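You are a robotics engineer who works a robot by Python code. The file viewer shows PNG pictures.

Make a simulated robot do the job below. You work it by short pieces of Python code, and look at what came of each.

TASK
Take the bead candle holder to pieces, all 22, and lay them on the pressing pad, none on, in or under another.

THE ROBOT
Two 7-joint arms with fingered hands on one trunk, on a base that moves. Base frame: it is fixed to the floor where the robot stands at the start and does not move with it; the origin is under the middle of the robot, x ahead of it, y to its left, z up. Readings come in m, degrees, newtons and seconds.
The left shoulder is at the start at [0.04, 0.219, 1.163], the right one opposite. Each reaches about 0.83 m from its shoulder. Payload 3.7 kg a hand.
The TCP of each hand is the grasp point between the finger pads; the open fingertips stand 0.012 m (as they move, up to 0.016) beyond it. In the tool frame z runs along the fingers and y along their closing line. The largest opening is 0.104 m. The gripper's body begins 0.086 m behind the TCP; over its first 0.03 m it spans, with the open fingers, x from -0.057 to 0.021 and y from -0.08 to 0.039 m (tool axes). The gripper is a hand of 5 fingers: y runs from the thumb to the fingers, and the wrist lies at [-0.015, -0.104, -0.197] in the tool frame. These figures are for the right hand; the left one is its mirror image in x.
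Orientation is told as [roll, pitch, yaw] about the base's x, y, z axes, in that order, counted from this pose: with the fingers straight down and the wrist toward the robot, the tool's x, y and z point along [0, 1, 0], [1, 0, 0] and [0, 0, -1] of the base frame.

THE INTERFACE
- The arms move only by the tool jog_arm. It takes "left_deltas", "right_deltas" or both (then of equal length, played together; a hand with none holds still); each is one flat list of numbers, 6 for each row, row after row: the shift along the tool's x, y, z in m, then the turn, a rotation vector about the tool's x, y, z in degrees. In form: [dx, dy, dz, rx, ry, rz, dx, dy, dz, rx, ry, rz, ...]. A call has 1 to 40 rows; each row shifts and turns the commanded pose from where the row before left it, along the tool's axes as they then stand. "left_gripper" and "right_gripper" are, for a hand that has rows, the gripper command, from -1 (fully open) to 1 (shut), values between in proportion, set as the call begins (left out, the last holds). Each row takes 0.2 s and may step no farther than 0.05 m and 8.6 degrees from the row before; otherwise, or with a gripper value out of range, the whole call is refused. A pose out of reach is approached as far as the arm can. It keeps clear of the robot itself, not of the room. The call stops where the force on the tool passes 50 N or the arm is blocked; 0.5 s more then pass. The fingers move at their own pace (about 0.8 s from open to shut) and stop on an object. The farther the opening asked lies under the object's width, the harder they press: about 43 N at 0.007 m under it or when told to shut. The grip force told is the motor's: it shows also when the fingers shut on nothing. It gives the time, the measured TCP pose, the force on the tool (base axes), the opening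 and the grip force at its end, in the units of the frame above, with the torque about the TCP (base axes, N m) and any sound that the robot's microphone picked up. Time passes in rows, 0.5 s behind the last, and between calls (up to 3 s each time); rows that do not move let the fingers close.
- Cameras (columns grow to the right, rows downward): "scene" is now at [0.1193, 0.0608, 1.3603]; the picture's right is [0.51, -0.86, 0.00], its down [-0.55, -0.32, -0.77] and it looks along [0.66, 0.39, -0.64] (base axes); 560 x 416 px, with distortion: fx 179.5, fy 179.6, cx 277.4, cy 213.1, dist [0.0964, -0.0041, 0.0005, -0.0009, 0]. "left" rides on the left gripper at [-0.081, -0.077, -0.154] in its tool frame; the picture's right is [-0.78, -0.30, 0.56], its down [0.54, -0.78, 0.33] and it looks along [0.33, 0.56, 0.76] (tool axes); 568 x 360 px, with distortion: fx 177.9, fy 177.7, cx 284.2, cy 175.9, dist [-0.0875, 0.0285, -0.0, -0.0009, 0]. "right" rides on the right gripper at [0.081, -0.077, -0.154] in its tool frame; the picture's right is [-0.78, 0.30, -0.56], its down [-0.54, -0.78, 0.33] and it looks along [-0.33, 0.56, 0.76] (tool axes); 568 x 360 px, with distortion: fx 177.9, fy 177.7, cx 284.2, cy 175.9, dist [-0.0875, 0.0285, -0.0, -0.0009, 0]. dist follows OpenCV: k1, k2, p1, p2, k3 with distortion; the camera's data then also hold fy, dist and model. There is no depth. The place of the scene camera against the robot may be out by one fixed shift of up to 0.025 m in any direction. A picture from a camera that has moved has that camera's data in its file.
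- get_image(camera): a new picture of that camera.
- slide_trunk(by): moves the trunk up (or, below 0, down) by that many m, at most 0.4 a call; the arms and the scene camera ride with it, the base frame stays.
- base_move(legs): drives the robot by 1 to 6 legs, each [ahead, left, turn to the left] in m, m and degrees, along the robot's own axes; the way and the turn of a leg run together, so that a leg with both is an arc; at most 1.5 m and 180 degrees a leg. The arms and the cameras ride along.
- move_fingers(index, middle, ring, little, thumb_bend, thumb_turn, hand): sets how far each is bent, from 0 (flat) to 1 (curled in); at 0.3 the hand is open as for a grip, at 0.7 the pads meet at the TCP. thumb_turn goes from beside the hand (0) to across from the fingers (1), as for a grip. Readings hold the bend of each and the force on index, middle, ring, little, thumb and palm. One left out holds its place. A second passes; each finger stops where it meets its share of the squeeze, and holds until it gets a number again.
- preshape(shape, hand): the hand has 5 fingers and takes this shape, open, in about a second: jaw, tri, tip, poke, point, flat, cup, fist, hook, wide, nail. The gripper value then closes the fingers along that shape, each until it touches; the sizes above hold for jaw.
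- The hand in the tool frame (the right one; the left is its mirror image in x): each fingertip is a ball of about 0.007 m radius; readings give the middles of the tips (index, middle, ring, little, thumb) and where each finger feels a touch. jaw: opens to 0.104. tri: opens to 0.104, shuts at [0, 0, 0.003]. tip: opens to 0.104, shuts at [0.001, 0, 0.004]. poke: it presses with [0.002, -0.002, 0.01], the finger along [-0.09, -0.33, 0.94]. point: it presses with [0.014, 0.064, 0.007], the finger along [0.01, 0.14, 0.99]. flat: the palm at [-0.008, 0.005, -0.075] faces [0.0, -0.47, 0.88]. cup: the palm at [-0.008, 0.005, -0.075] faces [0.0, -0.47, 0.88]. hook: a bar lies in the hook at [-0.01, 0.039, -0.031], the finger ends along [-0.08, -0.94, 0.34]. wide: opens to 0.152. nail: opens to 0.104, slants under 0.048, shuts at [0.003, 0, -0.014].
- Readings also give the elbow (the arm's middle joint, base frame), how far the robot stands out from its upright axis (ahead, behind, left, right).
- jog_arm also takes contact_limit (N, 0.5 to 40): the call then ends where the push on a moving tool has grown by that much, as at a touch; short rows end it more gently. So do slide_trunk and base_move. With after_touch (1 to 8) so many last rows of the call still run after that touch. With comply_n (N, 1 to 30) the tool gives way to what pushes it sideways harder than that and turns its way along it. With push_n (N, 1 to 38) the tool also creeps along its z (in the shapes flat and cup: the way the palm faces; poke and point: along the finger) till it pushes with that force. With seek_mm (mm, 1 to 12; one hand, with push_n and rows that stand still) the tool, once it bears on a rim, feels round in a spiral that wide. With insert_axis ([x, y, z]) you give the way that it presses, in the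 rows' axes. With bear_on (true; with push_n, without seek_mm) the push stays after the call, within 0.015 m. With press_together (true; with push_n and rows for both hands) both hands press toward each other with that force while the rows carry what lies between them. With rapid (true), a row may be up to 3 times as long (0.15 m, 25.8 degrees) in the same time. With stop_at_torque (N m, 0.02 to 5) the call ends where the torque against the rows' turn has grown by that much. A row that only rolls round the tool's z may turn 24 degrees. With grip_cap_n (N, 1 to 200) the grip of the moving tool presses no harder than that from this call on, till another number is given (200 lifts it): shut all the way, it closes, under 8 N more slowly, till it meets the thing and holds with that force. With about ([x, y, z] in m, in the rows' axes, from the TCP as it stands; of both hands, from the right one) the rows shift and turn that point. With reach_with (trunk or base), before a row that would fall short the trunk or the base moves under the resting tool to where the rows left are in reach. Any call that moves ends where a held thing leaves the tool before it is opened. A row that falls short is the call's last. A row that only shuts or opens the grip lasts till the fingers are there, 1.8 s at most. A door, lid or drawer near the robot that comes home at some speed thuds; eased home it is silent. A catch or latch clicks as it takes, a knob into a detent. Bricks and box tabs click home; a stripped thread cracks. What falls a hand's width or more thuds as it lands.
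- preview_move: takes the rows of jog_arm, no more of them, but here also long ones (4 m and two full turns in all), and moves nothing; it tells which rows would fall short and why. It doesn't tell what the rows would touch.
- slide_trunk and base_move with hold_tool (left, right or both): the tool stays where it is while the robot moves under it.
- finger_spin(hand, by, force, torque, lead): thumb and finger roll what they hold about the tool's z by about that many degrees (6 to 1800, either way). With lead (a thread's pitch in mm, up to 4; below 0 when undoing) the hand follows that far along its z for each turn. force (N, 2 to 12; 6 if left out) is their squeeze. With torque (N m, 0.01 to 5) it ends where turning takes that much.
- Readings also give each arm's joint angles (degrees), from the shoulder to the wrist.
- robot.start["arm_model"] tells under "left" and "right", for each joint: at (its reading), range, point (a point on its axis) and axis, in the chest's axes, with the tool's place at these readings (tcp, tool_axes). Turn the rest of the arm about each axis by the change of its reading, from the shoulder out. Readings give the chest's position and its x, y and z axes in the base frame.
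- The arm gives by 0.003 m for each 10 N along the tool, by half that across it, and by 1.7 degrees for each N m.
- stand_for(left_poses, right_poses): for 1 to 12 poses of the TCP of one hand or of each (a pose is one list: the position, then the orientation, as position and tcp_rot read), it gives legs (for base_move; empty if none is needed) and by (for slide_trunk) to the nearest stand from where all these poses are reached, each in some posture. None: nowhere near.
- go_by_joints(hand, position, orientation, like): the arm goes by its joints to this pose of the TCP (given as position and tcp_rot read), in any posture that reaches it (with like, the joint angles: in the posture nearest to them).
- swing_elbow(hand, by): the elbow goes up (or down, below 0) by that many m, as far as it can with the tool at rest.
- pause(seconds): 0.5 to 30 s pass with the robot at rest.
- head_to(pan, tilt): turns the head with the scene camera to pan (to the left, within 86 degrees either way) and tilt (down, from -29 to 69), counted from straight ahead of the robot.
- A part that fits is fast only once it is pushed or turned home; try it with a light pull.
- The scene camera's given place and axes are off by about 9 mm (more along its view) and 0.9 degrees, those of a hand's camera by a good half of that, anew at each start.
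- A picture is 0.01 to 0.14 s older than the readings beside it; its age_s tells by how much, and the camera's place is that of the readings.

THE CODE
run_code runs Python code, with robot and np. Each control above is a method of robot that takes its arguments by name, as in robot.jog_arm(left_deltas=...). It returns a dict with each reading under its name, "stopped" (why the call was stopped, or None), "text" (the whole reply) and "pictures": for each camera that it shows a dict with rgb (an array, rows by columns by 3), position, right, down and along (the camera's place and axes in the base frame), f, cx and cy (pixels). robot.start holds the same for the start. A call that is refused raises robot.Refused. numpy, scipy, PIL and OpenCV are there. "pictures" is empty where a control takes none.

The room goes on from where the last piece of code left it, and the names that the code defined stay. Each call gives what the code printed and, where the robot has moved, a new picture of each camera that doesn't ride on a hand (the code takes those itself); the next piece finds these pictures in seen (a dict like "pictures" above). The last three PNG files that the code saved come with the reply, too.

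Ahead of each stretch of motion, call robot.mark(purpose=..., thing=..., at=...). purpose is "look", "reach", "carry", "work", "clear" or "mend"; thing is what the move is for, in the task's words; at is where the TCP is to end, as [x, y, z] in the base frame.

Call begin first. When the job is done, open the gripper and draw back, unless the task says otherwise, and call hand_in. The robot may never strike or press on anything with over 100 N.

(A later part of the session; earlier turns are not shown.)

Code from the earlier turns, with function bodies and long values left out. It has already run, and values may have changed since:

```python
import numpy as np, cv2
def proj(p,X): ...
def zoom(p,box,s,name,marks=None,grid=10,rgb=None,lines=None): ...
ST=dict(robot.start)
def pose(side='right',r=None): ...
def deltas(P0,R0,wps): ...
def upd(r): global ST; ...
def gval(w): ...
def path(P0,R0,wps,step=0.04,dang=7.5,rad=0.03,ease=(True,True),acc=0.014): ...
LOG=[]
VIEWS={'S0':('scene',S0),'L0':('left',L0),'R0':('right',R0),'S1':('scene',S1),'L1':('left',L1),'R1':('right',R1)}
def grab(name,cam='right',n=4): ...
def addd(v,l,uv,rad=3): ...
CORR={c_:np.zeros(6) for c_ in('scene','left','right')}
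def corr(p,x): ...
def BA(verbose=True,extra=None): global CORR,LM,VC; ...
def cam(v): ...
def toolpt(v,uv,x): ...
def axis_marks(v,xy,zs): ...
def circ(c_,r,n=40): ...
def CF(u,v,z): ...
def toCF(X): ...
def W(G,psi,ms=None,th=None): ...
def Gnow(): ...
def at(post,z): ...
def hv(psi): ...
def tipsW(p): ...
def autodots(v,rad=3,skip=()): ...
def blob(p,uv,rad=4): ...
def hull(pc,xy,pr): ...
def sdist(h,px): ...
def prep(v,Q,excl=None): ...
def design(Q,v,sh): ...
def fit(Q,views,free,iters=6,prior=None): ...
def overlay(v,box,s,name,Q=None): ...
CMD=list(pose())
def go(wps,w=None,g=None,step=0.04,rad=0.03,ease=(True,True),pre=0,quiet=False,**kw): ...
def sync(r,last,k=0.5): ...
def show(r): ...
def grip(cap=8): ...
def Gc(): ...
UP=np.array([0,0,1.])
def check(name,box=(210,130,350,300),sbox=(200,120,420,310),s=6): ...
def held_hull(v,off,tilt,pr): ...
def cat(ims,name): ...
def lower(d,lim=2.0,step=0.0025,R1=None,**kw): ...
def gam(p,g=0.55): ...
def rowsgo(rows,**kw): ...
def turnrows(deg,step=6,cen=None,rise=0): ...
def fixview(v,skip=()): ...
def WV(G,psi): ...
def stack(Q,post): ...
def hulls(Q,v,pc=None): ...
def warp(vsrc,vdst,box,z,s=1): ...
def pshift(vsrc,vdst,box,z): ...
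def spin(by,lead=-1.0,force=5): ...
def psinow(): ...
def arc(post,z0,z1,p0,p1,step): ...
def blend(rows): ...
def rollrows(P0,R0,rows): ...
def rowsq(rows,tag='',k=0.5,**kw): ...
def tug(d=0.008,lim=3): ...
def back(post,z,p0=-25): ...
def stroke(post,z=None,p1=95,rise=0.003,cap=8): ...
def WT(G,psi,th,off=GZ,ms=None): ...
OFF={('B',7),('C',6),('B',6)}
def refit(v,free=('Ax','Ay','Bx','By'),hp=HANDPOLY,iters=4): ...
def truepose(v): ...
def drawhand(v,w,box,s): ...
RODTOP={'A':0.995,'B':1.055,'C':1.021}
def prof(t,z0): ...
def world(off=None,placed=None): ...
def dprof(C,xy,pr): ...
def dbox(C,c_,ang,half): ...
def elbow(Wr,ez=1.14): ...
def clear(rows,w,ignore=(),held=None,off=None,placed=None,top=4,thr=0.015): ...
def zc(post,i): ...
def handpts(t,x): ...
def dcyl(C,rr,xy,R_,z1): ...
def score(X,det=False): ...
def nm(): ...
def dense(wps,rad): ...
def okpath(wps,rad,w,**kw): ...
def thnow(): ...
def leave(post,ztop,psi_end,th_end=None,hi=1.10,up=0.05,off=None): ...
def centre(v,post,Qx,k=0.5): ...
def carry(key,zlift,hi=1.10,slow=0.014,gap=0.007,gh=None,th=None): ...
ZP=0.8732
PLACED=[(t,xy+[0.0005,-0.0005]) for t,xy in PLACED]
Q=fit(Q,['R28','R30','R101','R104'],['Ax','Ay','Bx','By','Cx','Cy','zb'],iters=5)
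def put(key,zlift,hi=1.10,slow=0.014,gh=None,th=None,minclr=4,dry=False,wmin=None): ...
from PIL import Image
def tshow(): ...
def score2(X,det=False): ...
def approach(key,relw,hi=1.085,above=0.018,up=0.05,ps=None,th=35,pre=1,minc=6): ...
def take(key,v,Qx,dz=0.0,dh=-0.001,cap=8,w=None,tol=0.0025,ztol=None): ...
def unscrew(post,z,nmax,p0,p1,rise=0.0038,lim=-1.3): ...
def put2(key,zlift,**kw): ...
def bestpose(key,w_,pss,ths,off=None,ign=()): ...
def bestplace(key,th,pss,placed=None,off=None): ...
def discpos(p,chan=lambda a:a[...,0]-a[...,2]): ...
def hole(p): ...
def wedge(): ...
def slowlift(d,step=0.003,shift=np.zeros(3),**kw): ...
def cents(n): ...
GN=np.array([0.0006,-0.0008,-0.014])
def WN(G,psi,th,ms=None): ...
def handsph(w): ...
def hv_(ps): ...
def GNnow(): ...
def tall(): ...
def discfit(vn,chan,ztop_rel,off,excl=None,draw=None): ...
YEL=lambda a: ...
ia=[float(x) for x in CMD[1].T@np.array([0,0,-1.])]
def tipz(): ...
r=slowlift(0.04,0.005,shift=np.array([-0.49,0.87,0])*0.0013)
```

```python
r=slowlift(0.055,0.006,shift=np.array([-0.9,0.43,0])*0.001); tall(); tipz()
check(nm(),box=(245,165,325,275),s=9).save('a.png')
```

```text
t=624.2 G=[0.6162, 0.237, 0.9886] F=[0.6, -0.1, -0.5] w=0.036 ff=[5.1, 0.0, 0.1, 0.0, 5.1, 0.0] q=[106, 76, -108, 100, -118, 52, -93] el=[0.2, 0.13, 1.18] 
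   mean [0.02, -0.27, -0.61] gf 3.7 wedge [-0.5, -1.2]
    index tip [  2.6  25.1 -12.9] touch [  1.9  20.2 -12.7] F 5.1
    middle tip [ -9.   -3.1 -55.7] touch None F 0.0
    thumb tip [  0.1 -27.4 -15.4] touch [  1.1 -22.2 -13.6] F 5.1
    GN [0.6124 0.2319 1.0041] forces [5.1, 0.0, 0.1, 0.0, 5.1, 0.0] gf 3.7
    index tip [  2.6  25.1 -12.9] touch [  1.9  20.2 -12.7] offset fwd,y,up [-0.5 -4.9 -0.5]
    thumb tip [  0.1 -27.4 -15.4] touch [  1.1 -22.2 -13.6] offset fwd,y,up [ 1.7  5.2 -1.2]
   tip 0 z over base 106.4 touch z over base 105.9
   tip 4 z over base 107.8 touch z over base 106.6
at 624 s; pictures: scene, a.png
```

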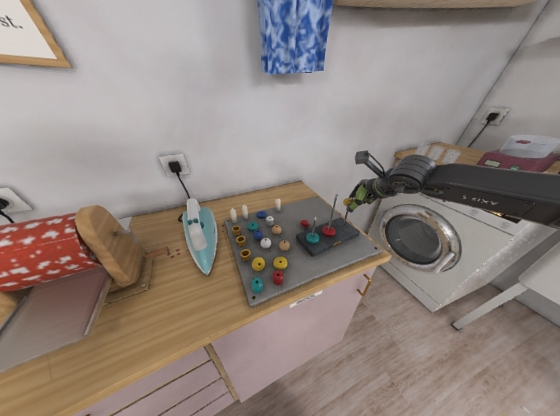

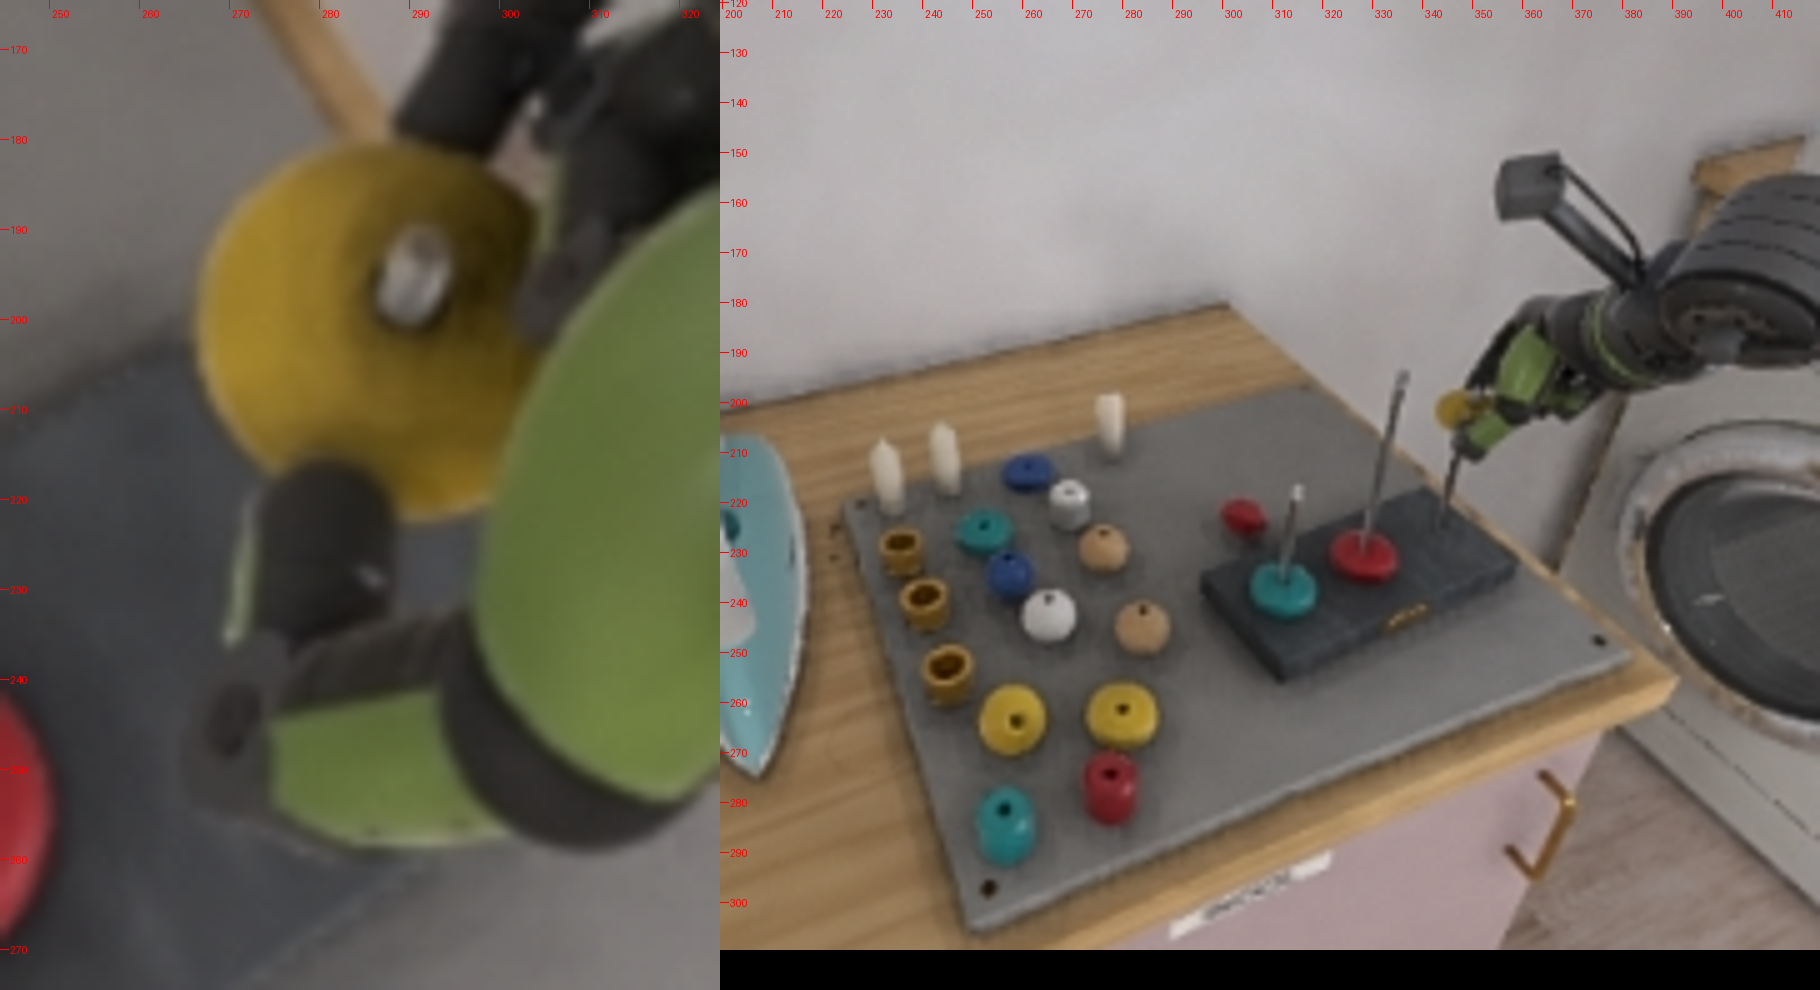

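```python
print(PLACED)
OFF.add('C0')
for (u,v_) in [(.023,.045),(.021,.135),(.024,.255),(.20,.04),(.23,.05),(.27,.06),(.21,.07)]:
    out=[]
    for ps in (0,15,30,43,55,70):
        c_=clear([WN(CF(u,v_,ZP+0.008+d),ps,22) for d in (0,0.02,0.05)],0.0477,ignore=('pad',),top=1,thr=0.08); out.append((ps,c_[0] if c_ else None))
    print((u,v_),out)
OFF.discard('C0')
```

```text
[('candle', array([0.7962761 , 0.61597887])), ('candle', array([0.80431763, 0.56552757])), ('cup', array([0.72025397, 0.61242428])), ('disc', array([0.80091035, 0.4988613 ])), ('candle', array([0.81070556, 0.42472273])), ('cup', array([0.65747079, 0.60376356])), ('disc', array([0.73661785, 0.55019221])), ('saucer', array([0.68032725, 0.3549999 ])), ('barrel', array([0.73956154, 0.48088733])), ('ball', array([0.67422266, 0.5443839 ])), ('ball', array([0.67710887, 0.46996497])), ('saucer', array([0.55063396, 0.56951038])), ('barrel', array([0.48418602, 0.58772866])), ('ball', array([0.62264389, 0.52559728])), ('cup', array([0.59669908, 0.60150859])), ('disc', array([0.53937791, 0.50184037])), ('barrel', array([0.48669658, 0.52656135])), ('ball', array([0.59550567, 0.4704107 ]))]
(0.023, 0.045) [(0, (31, 'rodB', 'cam')), (15, (30, 'base', 'index')), (30, (20, 'base', 'index')), (43, (11, 'base', 'index')), (55, (3, 'base', 'index')), (70, (-5, 'base', 'index'))]
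(0.021, 0.135) [(0, (27, 'base', 'thumb')), (15, (24, 'base', 'index')), (30, (14, 'base', 'index')), (43, (5, 'base', 'index')), (55, (-3, 'base', 'index')), (70, (-9, 'base', 'index'))]
(0.024, 0.255) [(0, (17, 'p15disc', 'thumb')), (15, (12, 'base', 'index')), (30, (1, 'base', 'index')), (43, (-8, 'base', 'index')), (55, (-3, 'base', 'index')), (70, (2, 'base', 'middle'))]
(0.2, 0.04) [(0, (-31, 'rodB', 'wrist')), (15, (-45, 'rodB', 'wrist')), (30, (-27, 'rodC', 'wrist')), (43, (-36, 'rodC', 'wrist')), (55, (-20, 'rodC', 'wrist')), (70, (-17, 'base', 'thumb'))]
(0.23, 0.05) [(0, (-18, 'rodB', 'arm')), (15, (-38, 'rodB', 'wrist')), (30, (-40, 'rodB', 'wrist')), (43, (-33, 'rodC', 'wrist')), (55, (-38, 'rodC', 'wrist')), (70, (-13, 'rodC', 'wrist'))]
(0.27, 0.06) [(0, (1, 'rodB', 'arm')), (15, (-27, 'rodB', 'arm')), (30, (-31, 'rodB', 'arm')), (43, (-11, 'rodB', 'arm')), (55, (-22, 'rodC', 'wrist')), (70, (-9, 'rodC', 'wrist'))]
(0.21, 0.07) [(0, (-13, 'base', 'little')), (15, (-30, 'rodB', 'wrist')), (30, (-41, 'rodB', 'wrist')), (43, (-19, 'rodB', 'wrist')), (55, (-33, 'rodC', 'wrist')), (70, (-30, 'rodC', 'wrist'))]
at 624 s; pictures: none, as the robot has not moved
```

```python
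def GNc(): return CMD[0]+CMD[1]@GN
def carryN(key,u,v_,ps,th=22,gap=0.006,slow=0.007,fast=0.028):
    G0=GNc(); p0=psinow(); t0=thnow(); zl=RODTOP[key[0]]+0.028
    T=CF(u,v_,ZP+0.0075+gap)
    mid=np.r_[T[:2],zl-0.002]
    wps=[(np.r_[CMD[0][:2],CMD[0][2]+zl-G0[2]],CMD[1],slow),WN(mid,p0+(ps-p0)*0.6,t0+(th-t0)*0.5,fast),WN(T,ps,th,fast)]
    return wps,[0.012,0.05],T
wps,rad,T=carryN('C0',.023,.045,30)
OFF.add('C0')
c_=okpath(wps,rad,0.036,ignore=('pad',),top=6,thr=0.03)
D_=dense(wps,rad); Gs=np.array([P+R@GN for P,R in D_]); 
d=np.linalg.norm(Gs[:,:2]-Gs[0,:2],axis=1); print('z when 1mm off axis',Gs[np.argmax(d>0.001),2].round(4),'min z within 3.5cm', Gs[(d>0.002)&(d<0.035),2].min().round(4))
pv=robot.preview_move(right_deltas=deltas(CMD[0],CMD[1],[w_[:2] for w_ in wps])); print(pv['text'][:300])
print(len(path(CMD[0],CMD[1],wps,rad=rad)), GNc(), GNnow())
```

```text
clear [(6, 'rodC', 'middle'), (22, 'base', 'index')]
z when 1mm off axis 1.0464 min z within 3.5cm 1.0464
every row is in reach
right fingertips at the last pose, as now bent (base frame): [[0.539, 0.202, 0.884], [0.501, 0.21, 0.92], [0.486, 0.201, 0.92], [0.476, 0.195, 0.921], [0.507, 0.244, 0.886]]
16 [0.61139397 0.23237195 1.00612885] [0.61240386 0.23193521 1.00412067]
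at 624 s; pictures: scene
```

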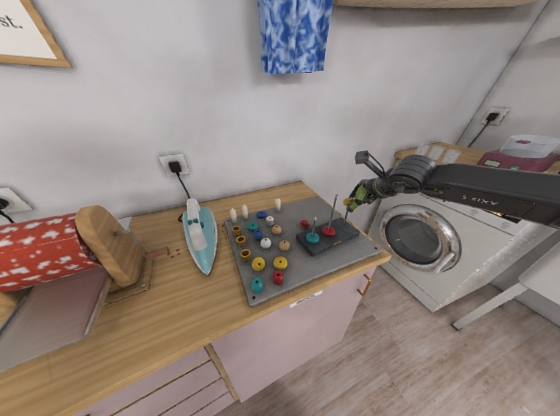

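```python
robot.mark(purpose='carry',thing='yellow bottom bead of the right rod',at=[float(x) for x in wps[-1][0]])
r=go(wps,rad=rad); tall()
print('GN over pad',(GNnow()[2]-ZP)*1000, toCF(GNnow()))
check(nm(),box=(225,145,345,295),s=6,sbox=(240,170,400,300)).save('a.png')
```

```text
rows 16 err mm [ 1.  -1.7 -2.8] deg [-0.2  0.2 -0. ] t=628.0 G=[0.5283, 0.2242, 0.868] F=[-0.7, -0.1, -0.7] w=0.0365 ff=[5.6, 0.0, 0.0, 0.0, 5.6, 0.0] q=[98, 82, -122, 116, -146, 56, -60] el=[0.16, 0.11, 1.16] 
    GN [0.5244 0.221  0.8839] forces [5.6, 0.0, 0.0, 0.0, 5.6, 0.0] gf 4.1
    index tip [  2.6  25.1 -12.9] touch [  2.3  19.7 -13.8] offset fwd,y,up [-0.6 -5.4  0.7]
    thumb tip [  0.1 -27.4 -15.4] touch [  0.8 -21.7 -14.3] offset fwd,y,up [ 1.1  5.7 -0.8]
GN over pad 10.729704055841172 [0.02391719 0.04328335 0.8839297 ]
at 628 s; pictures: scene, a.png
```

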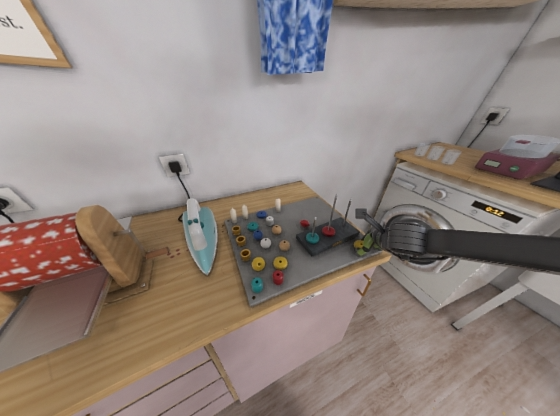

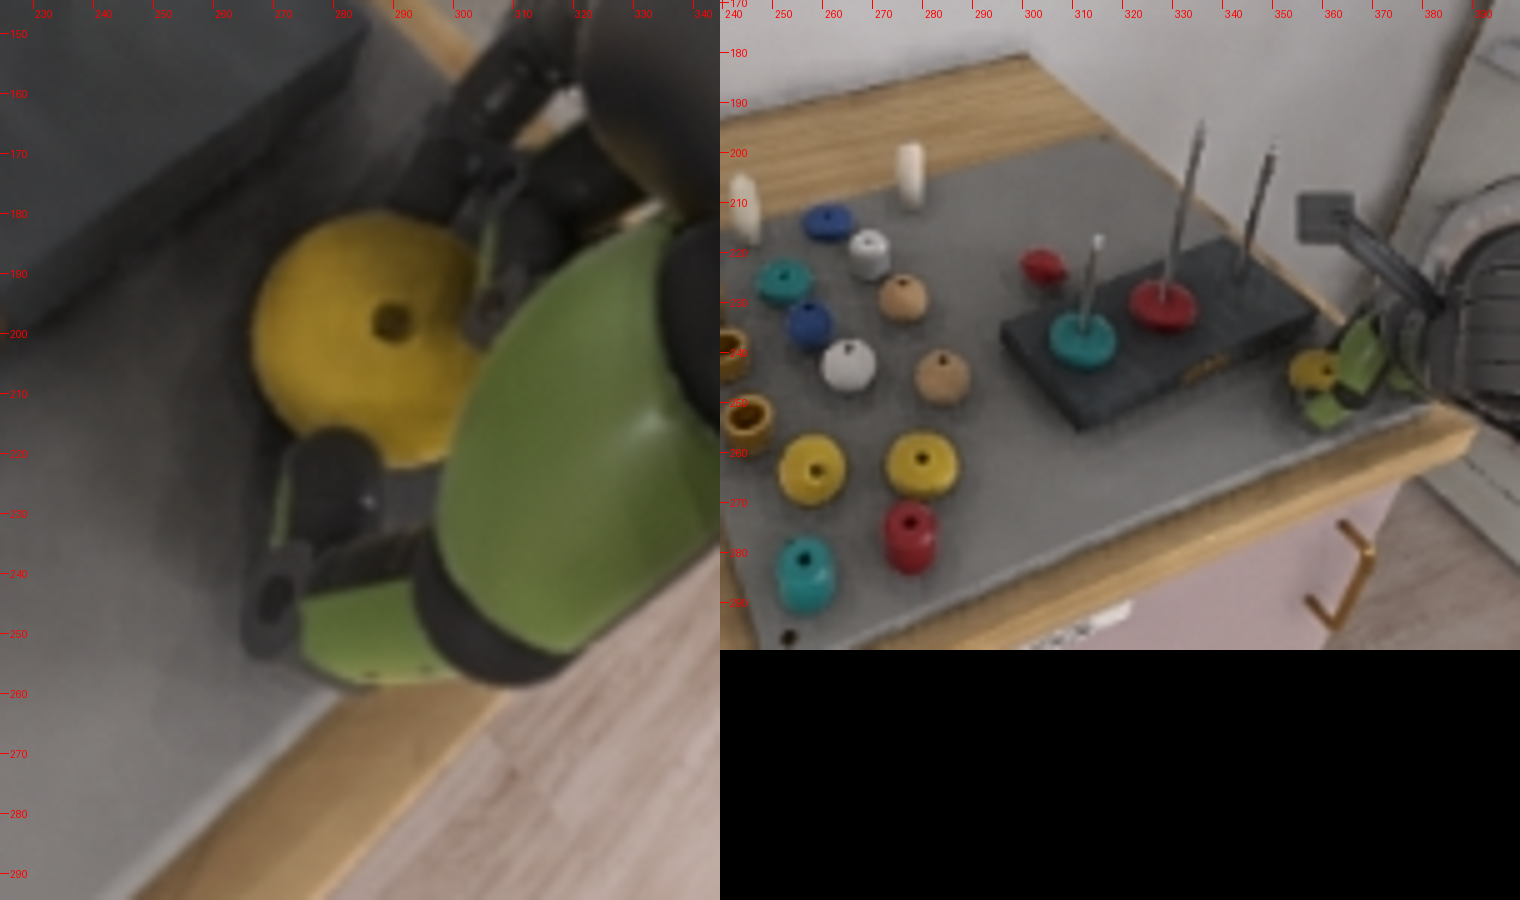

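```python
r=lower(0.006,lim=1.5,step=0.0015); tall(); print('GN over pad',(GNnow()[2]-ZP)*1000)
PLACED.append(('disc',GNnow()[:2].copy()))
for key in ('B0','A0'):
    for th in (24,26,30):
        out=[]
        for ps in (-20,-10,0,10,20,30,36,43,50,60):
            G=at(key[0],Q['zb']+0.0065)-hv_(ps)*0.0015
            c_=clear([WN(G+UP*d,ps,th) for d in (0,0.01,0.03,0.06,0.09,0.12,0.15)],0.0477,ignore=('pad','base',key+'disc'),top=2,thr=0.08,off=OFF|({'B0'} if key=='A0' else set())); out.append((ps,c_))
        print(key,th); [print('   ',o) for o in out]
print(OFF)
```

```text
STOP: stopped in row 4 (right hand): the force on the tool changed by as much as was asked; the commanded pose now l t=629.6 G=[0.5274, 0.2251, 0.8634] F=[-1.3, -0.1, -0.2] w=0.0364 ff=[5.6, 0.1, 0.0, 0.0, 5.8, 0.0] q=[98, 82, -122, 115, -146, 56, -60] el=[0.16, 0.12, 1.16] 
    GN [0.5235 0.2218 0.8793] forces [5.6, 0.1, 0.0, 0.0, 5.8, 0.0] gf 4.2
    index tip [  1.8  25.3 -14. ] touch [  2.1  19.5 -13.3] offset fwd,y,up [ 0.5 -5.8 -0.5]
    thumb tip [  2.4 -26.6 -15. ] touch [  0.7 -22.2 -13.6] offset fwd,y,up [-1.1  4.4 -1.9]
GN over pad 6.131080168547354
B0 24
    (-20, [(-3, 'rodA', 'thumb'), (-2, 'A0disc', 'thumb')])
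    (-10, [(-6, 'A0disc', 'thumb'), (-3, 'rodA', 'thumb')])
    (0, [(-8, 'A0disc', 'thumb'), (3, 'rodA', 'thumb')])
    (10, [(-6, 'A0disc', 'thumb'), (3, 'C0disc', 'index')])
    (20, [(-1, 'A0disc', 'thumb'), (4, 'C0disc', 'index')])
    (30, [(6, 'rodB', 'middle'), (6, 'C0disc', 'index')])
    (36, [(5, 'C0disc', 'ring'), (6, 'rodB', 'middle')])
    (43, [(2, 'C0disc', 'ring'), (6, 'rodB', 'middle')])
    (50, [(0, 'C0disc', 'ring'), (6, 'rodB', 'middle')])
    (60, [(-2, 'C0disc', 'little'), (-1, 'rodC', 'ring')])
B0 26
    (-20, [(-3, 'rodA', 'thumb'), (-2, 'A0disc', 'thumb')])
    (-10, [(-7, 'A0disc', 'thumb'), (-3, 'rodA', 'thumb')])
    (0, [(-8, 'A0disc', 'thumb'), (4, 'rodA', 'thumb')])
    (10, [(-6, 'A0disc', 'thumb'), (3, 'C0disc', 'index')])
    (20, [(-1, 'A0disc', 'thumb'), (3, 'C0disc', 'index')])
    (30, [(6, 'C0disc', 'index'), (6, 'rodB', 'middle')])
    (36, [(4, 'C0disc', 'ring'), (6, 'rodB', 'middle')])
    (43, [(1, 'C0disc', 'ring'), (6, 'rodB', 'middle')])
    (50, [(-1, 'C0disc', 'ring'), (6, 'rodB', 'middle')])
    (60, [(-4, 'C0disc', 'little'), (-1, 'rodC', 'ring')])
B0 30
    (-20, [(-4, 'rodA', 'thumb'), (-3, 'A0disc', 'thumb')])
    (-10, [(-7, 'A0disc', 'thumb'), (-2, 'rodA', 'thumb')])
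    (0, [(-8, 'A0disc', 'thumb'), (4, 'rodA', 'thumb')])
    (10, [(-6, 'A0disc', 'thumb'), (3, 'C0disc', 'index')])
    (20, [(-1, 'A0disc', 'thumb'), (3, 'C0disc', 'index')])
    (30, [(5, 'C0disc', 'index'), (7, 'A0disc', 'thumb')])
    (36, [(3, 'C0disc', 'ring'), (7, 'rodB', 'middle')])
    (43, [(-1, 'C0disc', 'ring'), (7, 'rodB', 'middle')])
    (50, [(-3, 'C0disc', 'ring'), (7, 'rodB', 'middle')])
    (60, [(-8, 'C0disc', 'little'), (-1, 'rodC', 'ring')])
A0 24
    (-20, [(6, 'rodA', 'middle'), (13, 'B0disc', 'index')])
    (-10, [(6, 'rodA', 'middle'), (8, 'B0disc', 'index')])
    (0, [(4, 'B0disc', 'index'), (6, 'rodA', 'middle')])
    (10, [(3, 'B0disc', 'index'), (6, 'rodA', 'middle')])
    (20, [(4, 'B0disc', 'index'), (6, 'rodA', 'middle')])
    (30, [(6, 'rodA', 'middle'), (6, 'B0disc', 'index')])
    (36, [(5, 'B0disc', 'ring'), (6, 'rodA', 'middle')])
    (43, [(2, 'B0disc', 'ring'), (6, 'rodA', 'middle')])
    (50, [(0, 'B0disc', 'ring'), (6, 'rodA', 'middle')])
    (60, [(-2, 'B0disc', 'little'), (-1, 'rodB', 'ring')])
A0 26
    (-20, [(6, 'rodA', 'middle'), (13, 'B0disc', 'index')])
    (-10, [(6, 'rodA', 'middle'), (8, 'B0disc', 'index')])
    (0, [(4, 'B0disc', 'index'), (6, 'rodA', 'middle')])
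    (10, [(3, 'B0disc', 'index'), (6, 'rodA', 'middle')])
    (20, [(3, 'B0disc', 'index'), (6, 'rodA', 'middle')])
    (30, [(6, 'B0disc', 'index'), (6, 'rodA', 'middle')])
    (36, [(4, 'B0disc', 'ring'), (6, 'rodA', 'middle')])
    (43, [(1, 'B0disc', 'ring'), (6, 'rodA', 'middle')])
    (50, [(-1, 'B0disc', 'ring'), (6, 'rodA', 'middle')])
    (60, [(-4, 'B0disc', 'little'), (-1, 'rodB', 'ring')])
A0 30
    (-20, [(7, 'rodA', 'middle'), (14, 'B0disc', 'index')])
    (-10, [(7, 'rodA', 'middle'), (8, 'B0disc', 'index')])
    (0, [(4, 'B0disc', 'index'), (7, 'rodA', 'middle')])
    (10, [(3, 'B0disc', 'index'), (7, 'rodA', 'middle')])
    (20, [(3, 'B0disc', 'index'), (7, 'rodB', 'index')])
    (30, [(5, 'B0disc', 'index'), (7, 'rodA', 'middle')])
    (36, [(3, 'B0disc', 'ring'), (7, 'rodA', 'middle')])
    (43, [(-1, 'B0disc', 'ring'), (7, 'rodA', 'middle')])
    (50, [(-3, 'B0disc', 'ring'), (7, 'rodB', 'middle')])
    (60, [(-8, 'B0disc', 'little'), (-1, 'rodB', 'ring')])
{('B', 1), ('B', 4), ('B', 7), ('A', 3), ('C', 2), ('C', 5), ('B', 3), ('B', 6), ('A', 2), ('A', 5), ('C', 1), ('C', 4), 'C0', ('B', 2), ('B', 5), ('A', 1), ('C', 3), ('A', 4), ('C', 6)}
at 630 s; pictures: scene
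```

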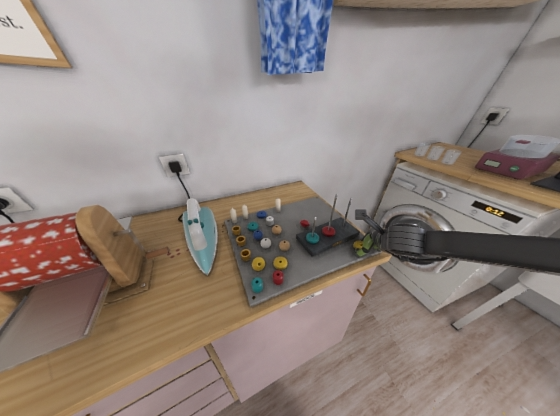

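```python
OFF.discard('C0'); OFF.add(('C',0))
for key in ('B0','A0'):
    for th in (24,):
        out=[]
        for ps in (-10,0,10,20,30,36,40,43,50):
            G=at(key[0],Q['zb']+0.0065)-hv_(ps)*0.0015
            c_=clear([WN(G+UP*d,ps,th) for d in (0,0.01,0.03,0.06,0.09,0.12,0.15)],0.0477,ignore=('pad','base',key+'disc'),top=5,thr=0.08,off=OFF|({('B',0)} if key=='A0' else set())); out.append((ps,c_))
        print(key,th); [print('   ',o) for o in out]
```

```text
B0 24
    (-10, [(-6, 'A0disc', 'thumb'), (-3, 'rodA', 'thumb'), (6, 'rodB', 'middle'), (22, 'rodC', 'index'), (45, 'p18disc', 'little')])
    (0, [(-8, 'A0disc', 'thumb'), (3, 'rodA', 'thumb'), (6, 'rodB', 'middle'), (15, 'rodC', 'index'), (39, 'p18disc', 'little')])
    (10, [(-6, 'A0disc', 'thumb'), (6, 'rodB', 'middle'), (9, 'rodC', 'index'), (9, 'rodA', 'thumb'), (36, 'p18disc', 'little')])
    (20, [(-1, 'A0disc', 'thumb'), (6, 'rodB', 'middle'), (8, 'rodC', 'index'), (16, 'rodA', 'thumb'), (35, 'p18disc', 'little')])
    (30, [(6, 'rodB', 'middle'), (6, 'A0disc', 'thumb'), (11, 'rodC', 'index'), (24, 'rodA', 'thumb'), (36, 'p18disc', 'little')])
    (36, [(6, 'rodB', 'middle'), (12, 'A0disc', 'thumb'), (14, 'rodC', 'index'), (29, 'rodA', 'thumb'), (39, 'p18disc', 'little')])
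    (40, [(6, 'rodB', 'middle'), (14, 'rodC', 'middle'), (15, 'A0disc', 'thumb'), (33, 'rodA', 'thumb'), (40, 'p18disc', 'little')])
    (43, [(6, 'rodB', 'middle'), (12, 'rodC', 'middle'), (18, 'A0disc', 'thumb'), (36, 'rodA', 'thumb'), (41, 'p18disc', 'little')])
    (50, [(6, 'rodB', 'middle'), (9, 'rodC', 'ring'), (23, 'A0disc', 'thumb'), (41, 'rodA', 'thumb'), (43, 'p18disc', 'little')])
A0 24
    (-10, [(6, 'rodA', 'middle'), (22, 'rodB', 'index'), (26, 'p17ball', 'thumb'), (67, 'p15disc', 'thumb'), (72, 'p7saucer', 'index')])
    (0, [(6, 'rodA', 'middle'), (15, 'rodB', 'index'), (30, 'p17ball', 'thumb'), (64, 'p15disc', 'thumb'), (67, 'p7saucer', 'index')])
    (10, [(6, 'rodA', 'middle'), (9, 'rodB', 'index'), (35, 'p17ball', 'thumb'), (62, 'p7saucer', 'index'), (63, 'p15disc', 'thumb')])
    (20, [(6, 'rodA', 'middle'), (7, 'rodB', 'index'), (42, 'p17ball', 'thumb'), (56, 'p7saucer', 'index'), (64, 'p15disc', 'thumb')])
    (30, [(6, 'rodA', 'middle'), (11, 'rodB', 'index'), (50, 'p17ball', 'thumb'), (51, 'p7saucer', 'index'), (68, 'p15disc', 'thumb')])
    (36, [(6, 'rodA', 'middle'), (14, 'rodB', 'index'), (48, 'p7saucer', 'index'), (55, 'p17ball', 'thumb'), (71, 'p15disc', 'thumb')])
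    (40, [(6, 'rodA', 'middle'), (14, 'rodB', 'middle'), (46, 'p7saucer', 'index'), (59, 'p17ball', 'thumb'), (73, 'p15disc', 'thumb')])
    (43, [(6, 'rodA', 'middle'), (12, 'rodB', 'middle'), (45, 'p7saucer', 'index'), (61, 'p17ball', 'thumb'), (74, 'rodC', 'ring')])
    (50, [(6, 'rodA', 'middle'), (9, 'rodB', 'ring'), (41, 'p7saucer', 'index'), (66, 'p17ball', 'thumb'), (69, 'rodC', 'ring')])
at 630 s; pictures: none, as the robot has not moved
```

```python
def yv_(ps): h=hv_(ps); return np.array([h[1],-h[0],0])
def gripN(post,ps,z): return at(post,z)-0.0008*hv_(ps)+0.0005*yv_(ps)
ps,th=38,24.5
G0=GNc(); Gh=gripN('B',ps,0.914)
best=[]
for back in (0.035,0.045,0.055):
  for side in (0,-0.005,-0.01):
    for zz in (0.93,0.94):
        pre=Gh-hv_(ps)*back+yv_(ps)*side; pre[2]=zz
        up=np.r_[G0[:2],0.925]
        wps=[WN(up,psinow(),thnow()),WN(pre,ps,th),WN(np.r_[Gh[:2],0.928],ps,th,0.02),WN(Gh,ps,th,0.01)]
        rad=[0.025,0.025,0.008]
        c_=clear(dense(wps,rad)[6:],0.0477,ignore=('pad','p18disc'),top=6,thr=0.05)
        print(back,side,zz,c_)
```

```text
0.035 0 0.93 [(-3, 'rodC', 'index'), (4, 'B0disc', 'thumb'), (5, 'base', 'thumb'), (5, 'rodB', 'middle'), (17, 'A0disc', 'thumb'), (31, 'rodA', 'thumb')]
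0.035 0 0.94 [(-3, 'rodC', 'index'), (4, 'B0disc', 'thumb'), (5, 'base', 'thumb'), (5, 'rodB', 'middle'), (17, 'A0disc', 'thumb'), (31, 'rodA', 'thumb')]
0.035 -0.005 0.93 [(0, 'rodC', 'index'), (4, 'B0disc', 'thumb'), (5, 'base', 'thumb'), (5, 'rodB', 'middle'), (17, 'A0disc', 'thumb'), (31, 'rodA', 'thumb')]
0.035 -0.005 0.94 [(0, 'rodC', 'index'), (4, 'B0disc', 'thumb'), (5, 'base', 'thumb'), (5, 'rodB', 'middle'), (17, 'A0disc', 'thumb'), (31, 'rodA', 'thumb')]
0.035 -0.01 0.93 [(4, 'rodC', 'index'), (4, 'B0disc', 'thumb'), (5, 'base', 'thumb'), (5, 'rodB', 'middle'), (17, 'A0disc', 'thumb'), (31, 'rodA', 'thumb')]
0.035 -0.01 0.94 [(4, 'rodC', 'index'), (4, 'B0disc', 'thumb'), (5, 'base', 'thumb'), (5, 'rodB', 'middle'), (17, 'A0disc', 'thumb'), (31, 'rodA', 'thumb')]
0.045 0 0.93 [(-3, 'rodC', 'index'), (4, 'B0disc', 'thumb'), (5, 'base', 'thumb'), (5, 'rodB', 'middle'), (17, 'A0disc', 'thumb'), (31, 'rodA', 'thumb')]
0.045 0 0.94 [(-3, 'rodC', 'index'), (4, 'B0disc', 'thumb'), (5, 'base', 'thumb'), (5, 'rodB', 'middle'), (17, 'A0disc', 'thumb'), (31, 'rodA', 'thumb')]
0.045 -0.005 0.93 [(0, 'rodC', 'index'), (4, 'B0disc', 'thumb'), (5, 'base', 'thumb'), (5, 'rodB', 'middle'), (17, 'A0disc', 'thumb'), (31, 'rodA', 'thumb')]
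0.045 -0.005 0.94 [(0, 'rodC', 'index'), (4, 'B0disc', 'thumb'), (5, 'base', 'thumb'), (5, 'rodB', 'middle'), (17, 'A0disc', 'thumb'), (31, 'rodA', 'thumb')]
0.045 -0.01 0.93 [(3, 'rodC', 'index'), (4, 'B0disc', 'thumb'), (5, 'base', 'thumb'), (5, 'rodB', 'middle'), (17, 'A0disc', 'thumb'), (31, 'rodA', 'thumb')]
0.045 -0.01 0.94 [(3, 'rodC', 'index'), (4, 'B0disc', 'thumb'), (5, 'base', 'thumb'), (5, 'rodB', 'middle'), (17, 'A0disc', 'thumb'), (31, 'rodA', 'thumb')]
0.055 0 0.93 [(-3, 'rodC', 'index'), (4, 'B0disc', 'thumb'), (5, 'base', 'thumb'), (5, 'rodB', 'middle'), (17, 'A0disc', 'thumb'), (31, 'rodA', 'thumb')]
0.055 0 0.94 [(-3, 'rodC', 'index'), (4, 'B0disc', 'thumb'), (5, 'base', 'thumb'), (5, 'rodB', 'middle'), (17, 'A0disc', 'thumb'), (31, 'rodA', 'thumb')]
0.055 -0.005 0.93 [(-1, 'rodC', 'index'), (4, 'B0disc', 'thumb'), (5, 'base', 'thumb'), (5, 'rodB', 'middle'), (17, 'A0disc', 'thumb'), (31, 'rodA', 'thumb')]
0.055 -0.005 0.94 [(-1, 'rodC', 'index'), (4, 'B0disc', 'thumb'), (5, 'base', 'thumb'), (5, 'rodB', 'middle'), (17, 'A0disc', 'thumb'), (31, 'rodA', 'thumb')]
0.055 -0.01 0.93 [(2, 'rodC', 'index'), (4, 'B0disc', 'thumb'), (5, 'base', 'thumb'), (5, 'rodB', 'middle'), (17, 'A0disc', 'thumb'), (31, 'rodA', 'thumb')]
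0.055 -0.01 0.94 [(2, 'rodC', 'index'), (4, 'B0disc', 'thumb'), (5, 'base', 'thumb'), (5, 'rodB', 'middle'), (17, 'A0disc', 'thumb'), (31, 'rodA', 'thumb')]
at 630 s; pictures: none, as the robot has not moved
```

```python
def entry(post,ps,th,G0,p0,t0,prm,zh=0.914):
    back,side,dps,b2,s2,dp2=prm; Gh=gripN(post,ps,zh)
    pre=Gh-hv_(ps+dps)*back+yv_(ps+dps)*side; pre[2]=0.936
    mid=Gh-hv_(ps+dp2)*b2+yv_(ps+dp2)*s2; mid[2]=0.931
    return [WN(np.r_[G0[:2],0.93],p0,t0),WN(pre,ps+dps,th),WN(mid,ps+dp2,th,0.02),WN(Gh,ps,th,0.012)],[0.03,0.02,0.012]
res=[]
for back in (0.04,0.055):
 for side in (-0.010,-0.016,-0.022):
  for dps in (-12,-6,0):
   for b2 in (0.004,0.010):
    for s2 in (-0.004,-0.008):
        prm=(back,side,dps,b2,s2,dps*0.3)
        wps,rad=entry('B',38,24.5,G0,psinow(),thnow(),prm)
        c_=clear(dense(wps,rad)[6:],0.0477,ignore=('pad','p18disc'),top=8,thr=0.05)
        d={x[1]:x[0] for x in c_}; res.append((min(d.get('rodC',50),d.get('rodB',50)+5,d.get('B0disc',50)+7),prm,c_[:5]))
res.sort(key=lambda x:-x[0]); [print(x) for x in res[:8]];
```

```text
(10, (0.04, -0.01, -12, 0.004, -0.008, -3.5999999999999996), [(4, 'B0disc', 'thumb'), (5, 'base', 'thumb'), (5, 'rodB', 'middle'), (11, 'rodC', 'index'), (17, 'A0disc', 'thumb')])
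(10, (0.04, -0.01, -12, 0.01, -0.008, -3.5999999999999996), [(4, 'B0disc', 'thumb'), (5, 'base', 'thumb'), (5, 'rodB', 'middle'), (10, 'rodC', 'index'), (17, 'A0disc', 'thumb')])
(10, (0.04, -0.01, -6, 0.004, -0.008, -1.7999999999999998), [(4, 'B0disc', 'thumb'), (5, 'base', 'thumb'), (5, 'rodB', 'middle'), (11, 'rodC', 'index'), (17, 'A0disc', 'thumb')])
(10, (0.04, -0.016, -12, 0.004, -0.004, -3.5999999999999996), [(4, 'B0disc', 'thumb'), (5, 'base', 'thumb'), (5, 'rodB', 'middle'), (10, 'rodC', 'index'), (17, 'A0disc', 'thumb')])
(10, (0.04, -0.016, -12, 0.004, -0.008, -3.5999999999999996), [(4, 'B0disc', 'thumb'), (5, 'base', 'thumb'), (5, 'rodB', 'middle'), (13, 'rodC', 'index'), (17, 'A0disc', 'thumb')])
(10, (0.04, -0.016, -12, 0.01, -0.008, -3.5999999999999996), [(4, 'B0disc', 'thumb'), (5, 'base', 'thumb'), (5, 'rodB', 'middle'), (11, 'rodC', 'index'), (17, 'A0disc', 'thumb')])
(10, (0.04, -0.016, -6, 0.004, -0.008, -1.7999999999999998), [(4, 'B0disc', 'thumb'), (5, 'base', 'thumb'), (5, 'rodB', 'middle'), (12, 'rodC', 'index'), (17, 'A0disc', 'thumb')])
(10, (0.04, -0.016, -6, 0.01, -0.008, -1.7999999999999998), [(4, 'B0disc', 'thumb'), (5, 'base', 'thumb'), (5, 'rodB', 'middle'), (10, 'rodC', 'index'), (17, 'A0disc', 'thumb')])
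at 630 s; pictures: none, as the robot has not moved
```

```python
robot.mark(purpose='clear',thing='yellow bottom bead of the right rod',at=[float(x) for x in CMD[0]+UP*0.04])
rows=[(CMD[0]+UP*0.002,CMD[1])]
r=upd(robot.jog_arm(right_deltas=deltas(CMD[0],CMD[1],rows))); LOG.append(r); sync(r,rows[-1]); print('GN over pad',(GNnow()[2]-ZP)*1000)
wps,rad=entry('B',38,24.5,GNc(),psinow(),thnow(),(0.045,-0.016,-10,0.004,-0.007,-3),zh=0.915)
okpath(wps,rad,0.0477,ignore=('pad','p18disc'),top=6,thr=0.03)
pv=robot.preview_move(right_deltas=deltas(CMD[0],CMD[1],[w_[:2] for w_ in wps])); print(pv['text'][:60])
assert 'every row is in reach' in pv['text']
robot.mark(purpose='reach',thing='red bottom bead of the middle rod',at=[float(x) for x in wps[-1][0]])
r=go(wps,rad=rad,w=0.0477,pre=1,step=0.03); tall()
n_=nm(); check(n_,box=(225,145,345,295),s=6,sbox=(240,170,400,300)).save('a.png')
RED=lambda a:a[...,0]-a[...,1]
print('target',gripN('B',38,0).round(4),'fit',discfit('R'+n_,RED,0.9036-GNnow()[2],GN))
```

```text
GN over pad 9.831080168547391
   clear [(5, 'B0disc', 'thumb'), (5, 'rodB', 'middle'), (6, 'base', 'thumb'), (12, 'rodC', 'index'), (17, 'A0disc', 'thumb')]
every row is in reach
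right fingertips at the last pose, as 
rows 10 err mm [ 0.2 -0.1 -0.1] deg [-0.3  0.   0.3] t=633.1 G=[0.6036, 0.3048, 0.8992] F=[-0.5, -0.1, -1.1] w=0.0485 ff=[0.0, 0.0, 0.1, 0.0, 0.0, 0.0] q=[98, 67, -117, 108, -140, 55, -61] el=[0.24, 0.15, 1.18] 
    GN [0.5997 0.3006 0.9149] forces [0.0, 0.0, 0.1, 0.0, 0.0, 0.0] gf 0.1
target [0.5995 0.3007 0.    ] fit (array([-0.7, -1.9,  0.3, 32. ]), array([0.59779356, 0.30144469, 0.9036    ]))
at 633 s; pictures: scene, a.png
```

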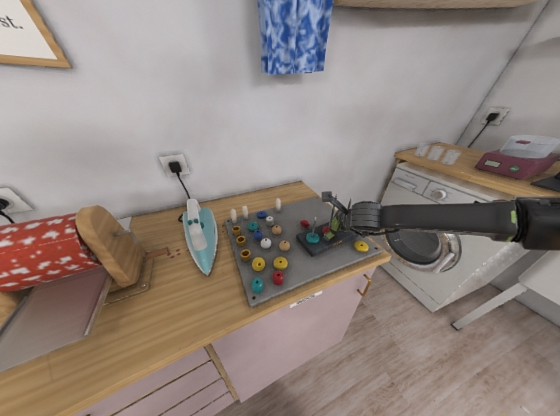

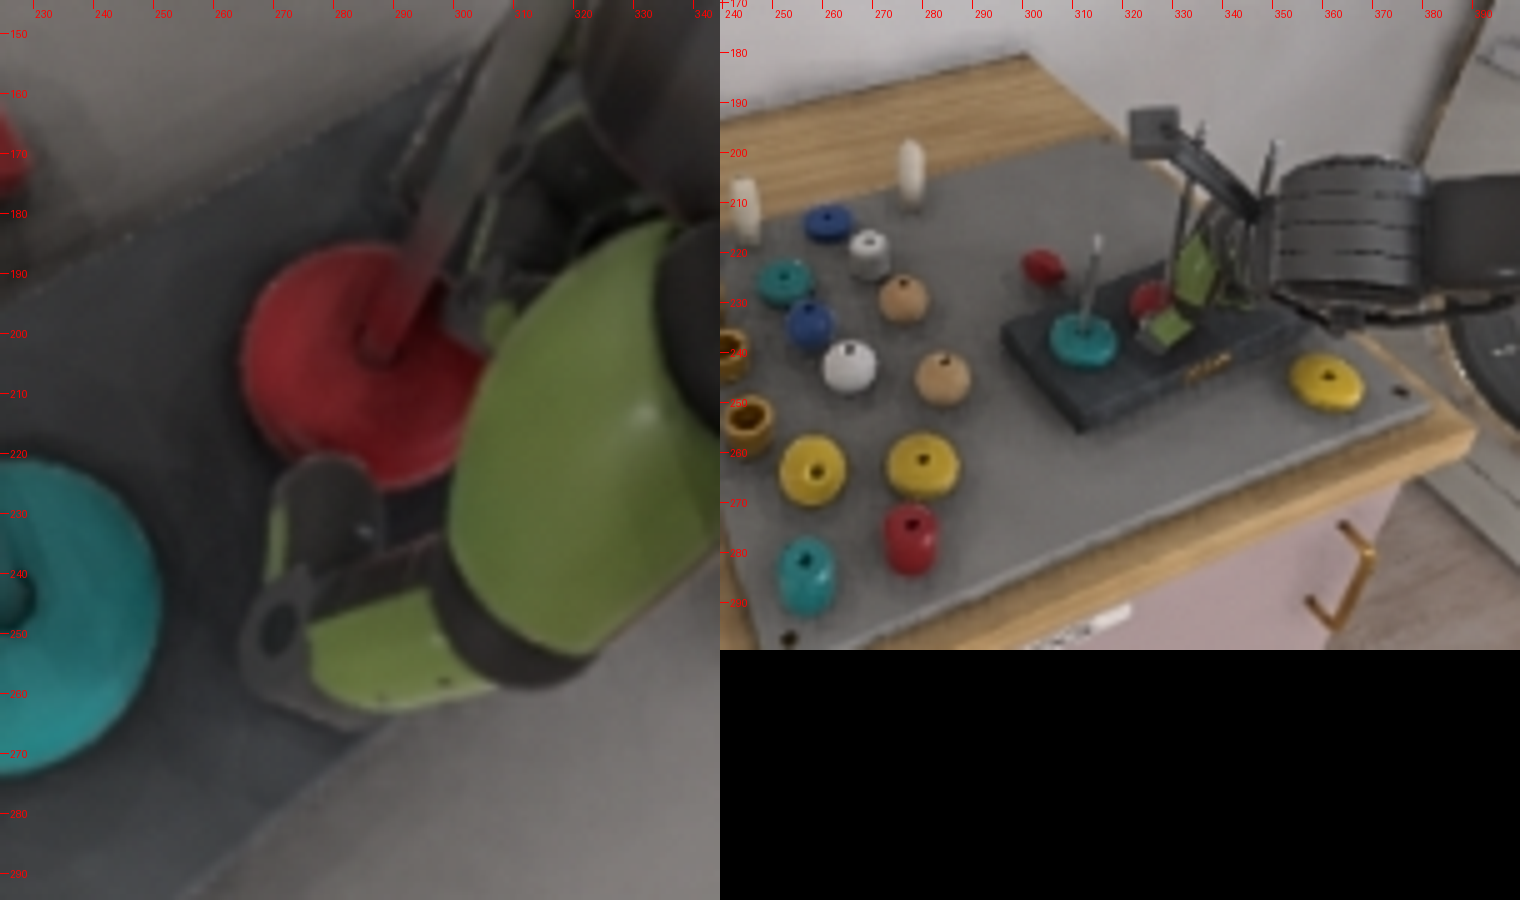

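```python
k=int(n_)
for j in range(k-8,k):
    p=VIEWS['R'+str(j)][1]; P,R=p['tcp']; g=P+R@GN
    rel=(0.9036-g[2]) if g[2]<0.9072 or j<=k-8 else -0.0007
    if g[2]<0.9: rel=-0.0007
    try:
        f,c=discfit('R'+str(j),YEL,rel,GN); print(j,g.round(4),round(rel*1000,1),f,c.round(4))
    except Exception as e: print(j,e)
# rod line in the tool frame, from the picture
from scipy.ndimage import map_coordinates
def overlay(vn,post,box=(255,120,335,230),s=9):
    p=VIEWS[vn][1]; pc=corr(p,CORR['right']); im=zoom(p,box,s,None).convert('RGB'); from PIL import ImageDraw; d=ImageDraw.Draw(im)
    P,R=p['tcp']; g=P+R@GN
    pts=np.array([at(post,z) for z in np.linspace(max(g[2],0.91),min(g[2]+0.07,RODTOP[post]),8)]); uv=proj(pc,pts)
    for u_,v_ in uv: x,y=(u_-box[0]+.5)*s,(v_-box[1]+.5)*s; d.ellipse([x-3,y-3,x+3,y+3],fill=(0,255,255))
    return im
ims=[overlay('R'+str(k-7),'C'),overlay('R'+str(k-3),'C'),overlay('R'+n_,'B')]
im=Image.new('RGB',(sum(i.width for i in ims),ims[0].height)); x=0
for i in ims: im.paste(i,(x,0)); x+=i.width
im.save('a.png')
```

```text
176 [0.6093 0.232  0.9189] -15.3 [ 1.   3.1  0.1 32. ] [0.6123 0.2308 0.9036]
177 [0.6138 0.2309 0.9069] -3.3 [-0.9 -1.6  0.2 32. ] [0.612  0.2314 0.9036]
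178 [0.6118 0.2317 0.9065] -2.9 [-0.6 -0.7  0.1 32. ] [0.6109 0.2317 0.9036]
179 [0.6125 0.2306 0.9029] 0.7 [-0.2 -0.9  0.2 32. ] [0.6117 0.2311 0.9036]
180 [0.6119 0.232  0.9098] -0.7 [ 0.3 -1.   0.3 32. ] [0.6114 0.2329 0.9091]
181 [0.6121 0.2319 0.9487] -0.7 [-0.5 -0.7  0.3 32. ] [0.6113 0.2319 0.948 ]
182 [0.6124 0.2319 1.0041] -0.7 [-1.4 -2.4  0.2 30. ] [0.6097 0.2325 1.0034]
183 [0.5244 0.221  0.8839] -0.7 [-2.2 -1.3  0.3 32. ] [0.5218 0.2207 0.8832]
at 633 s; pictures: none, as the robot has not moved
```

```python
im.resize((im.width*3//4,im.height*3//4)).save('b.png')
```

```text
at 633 s; pictures: b.png
```

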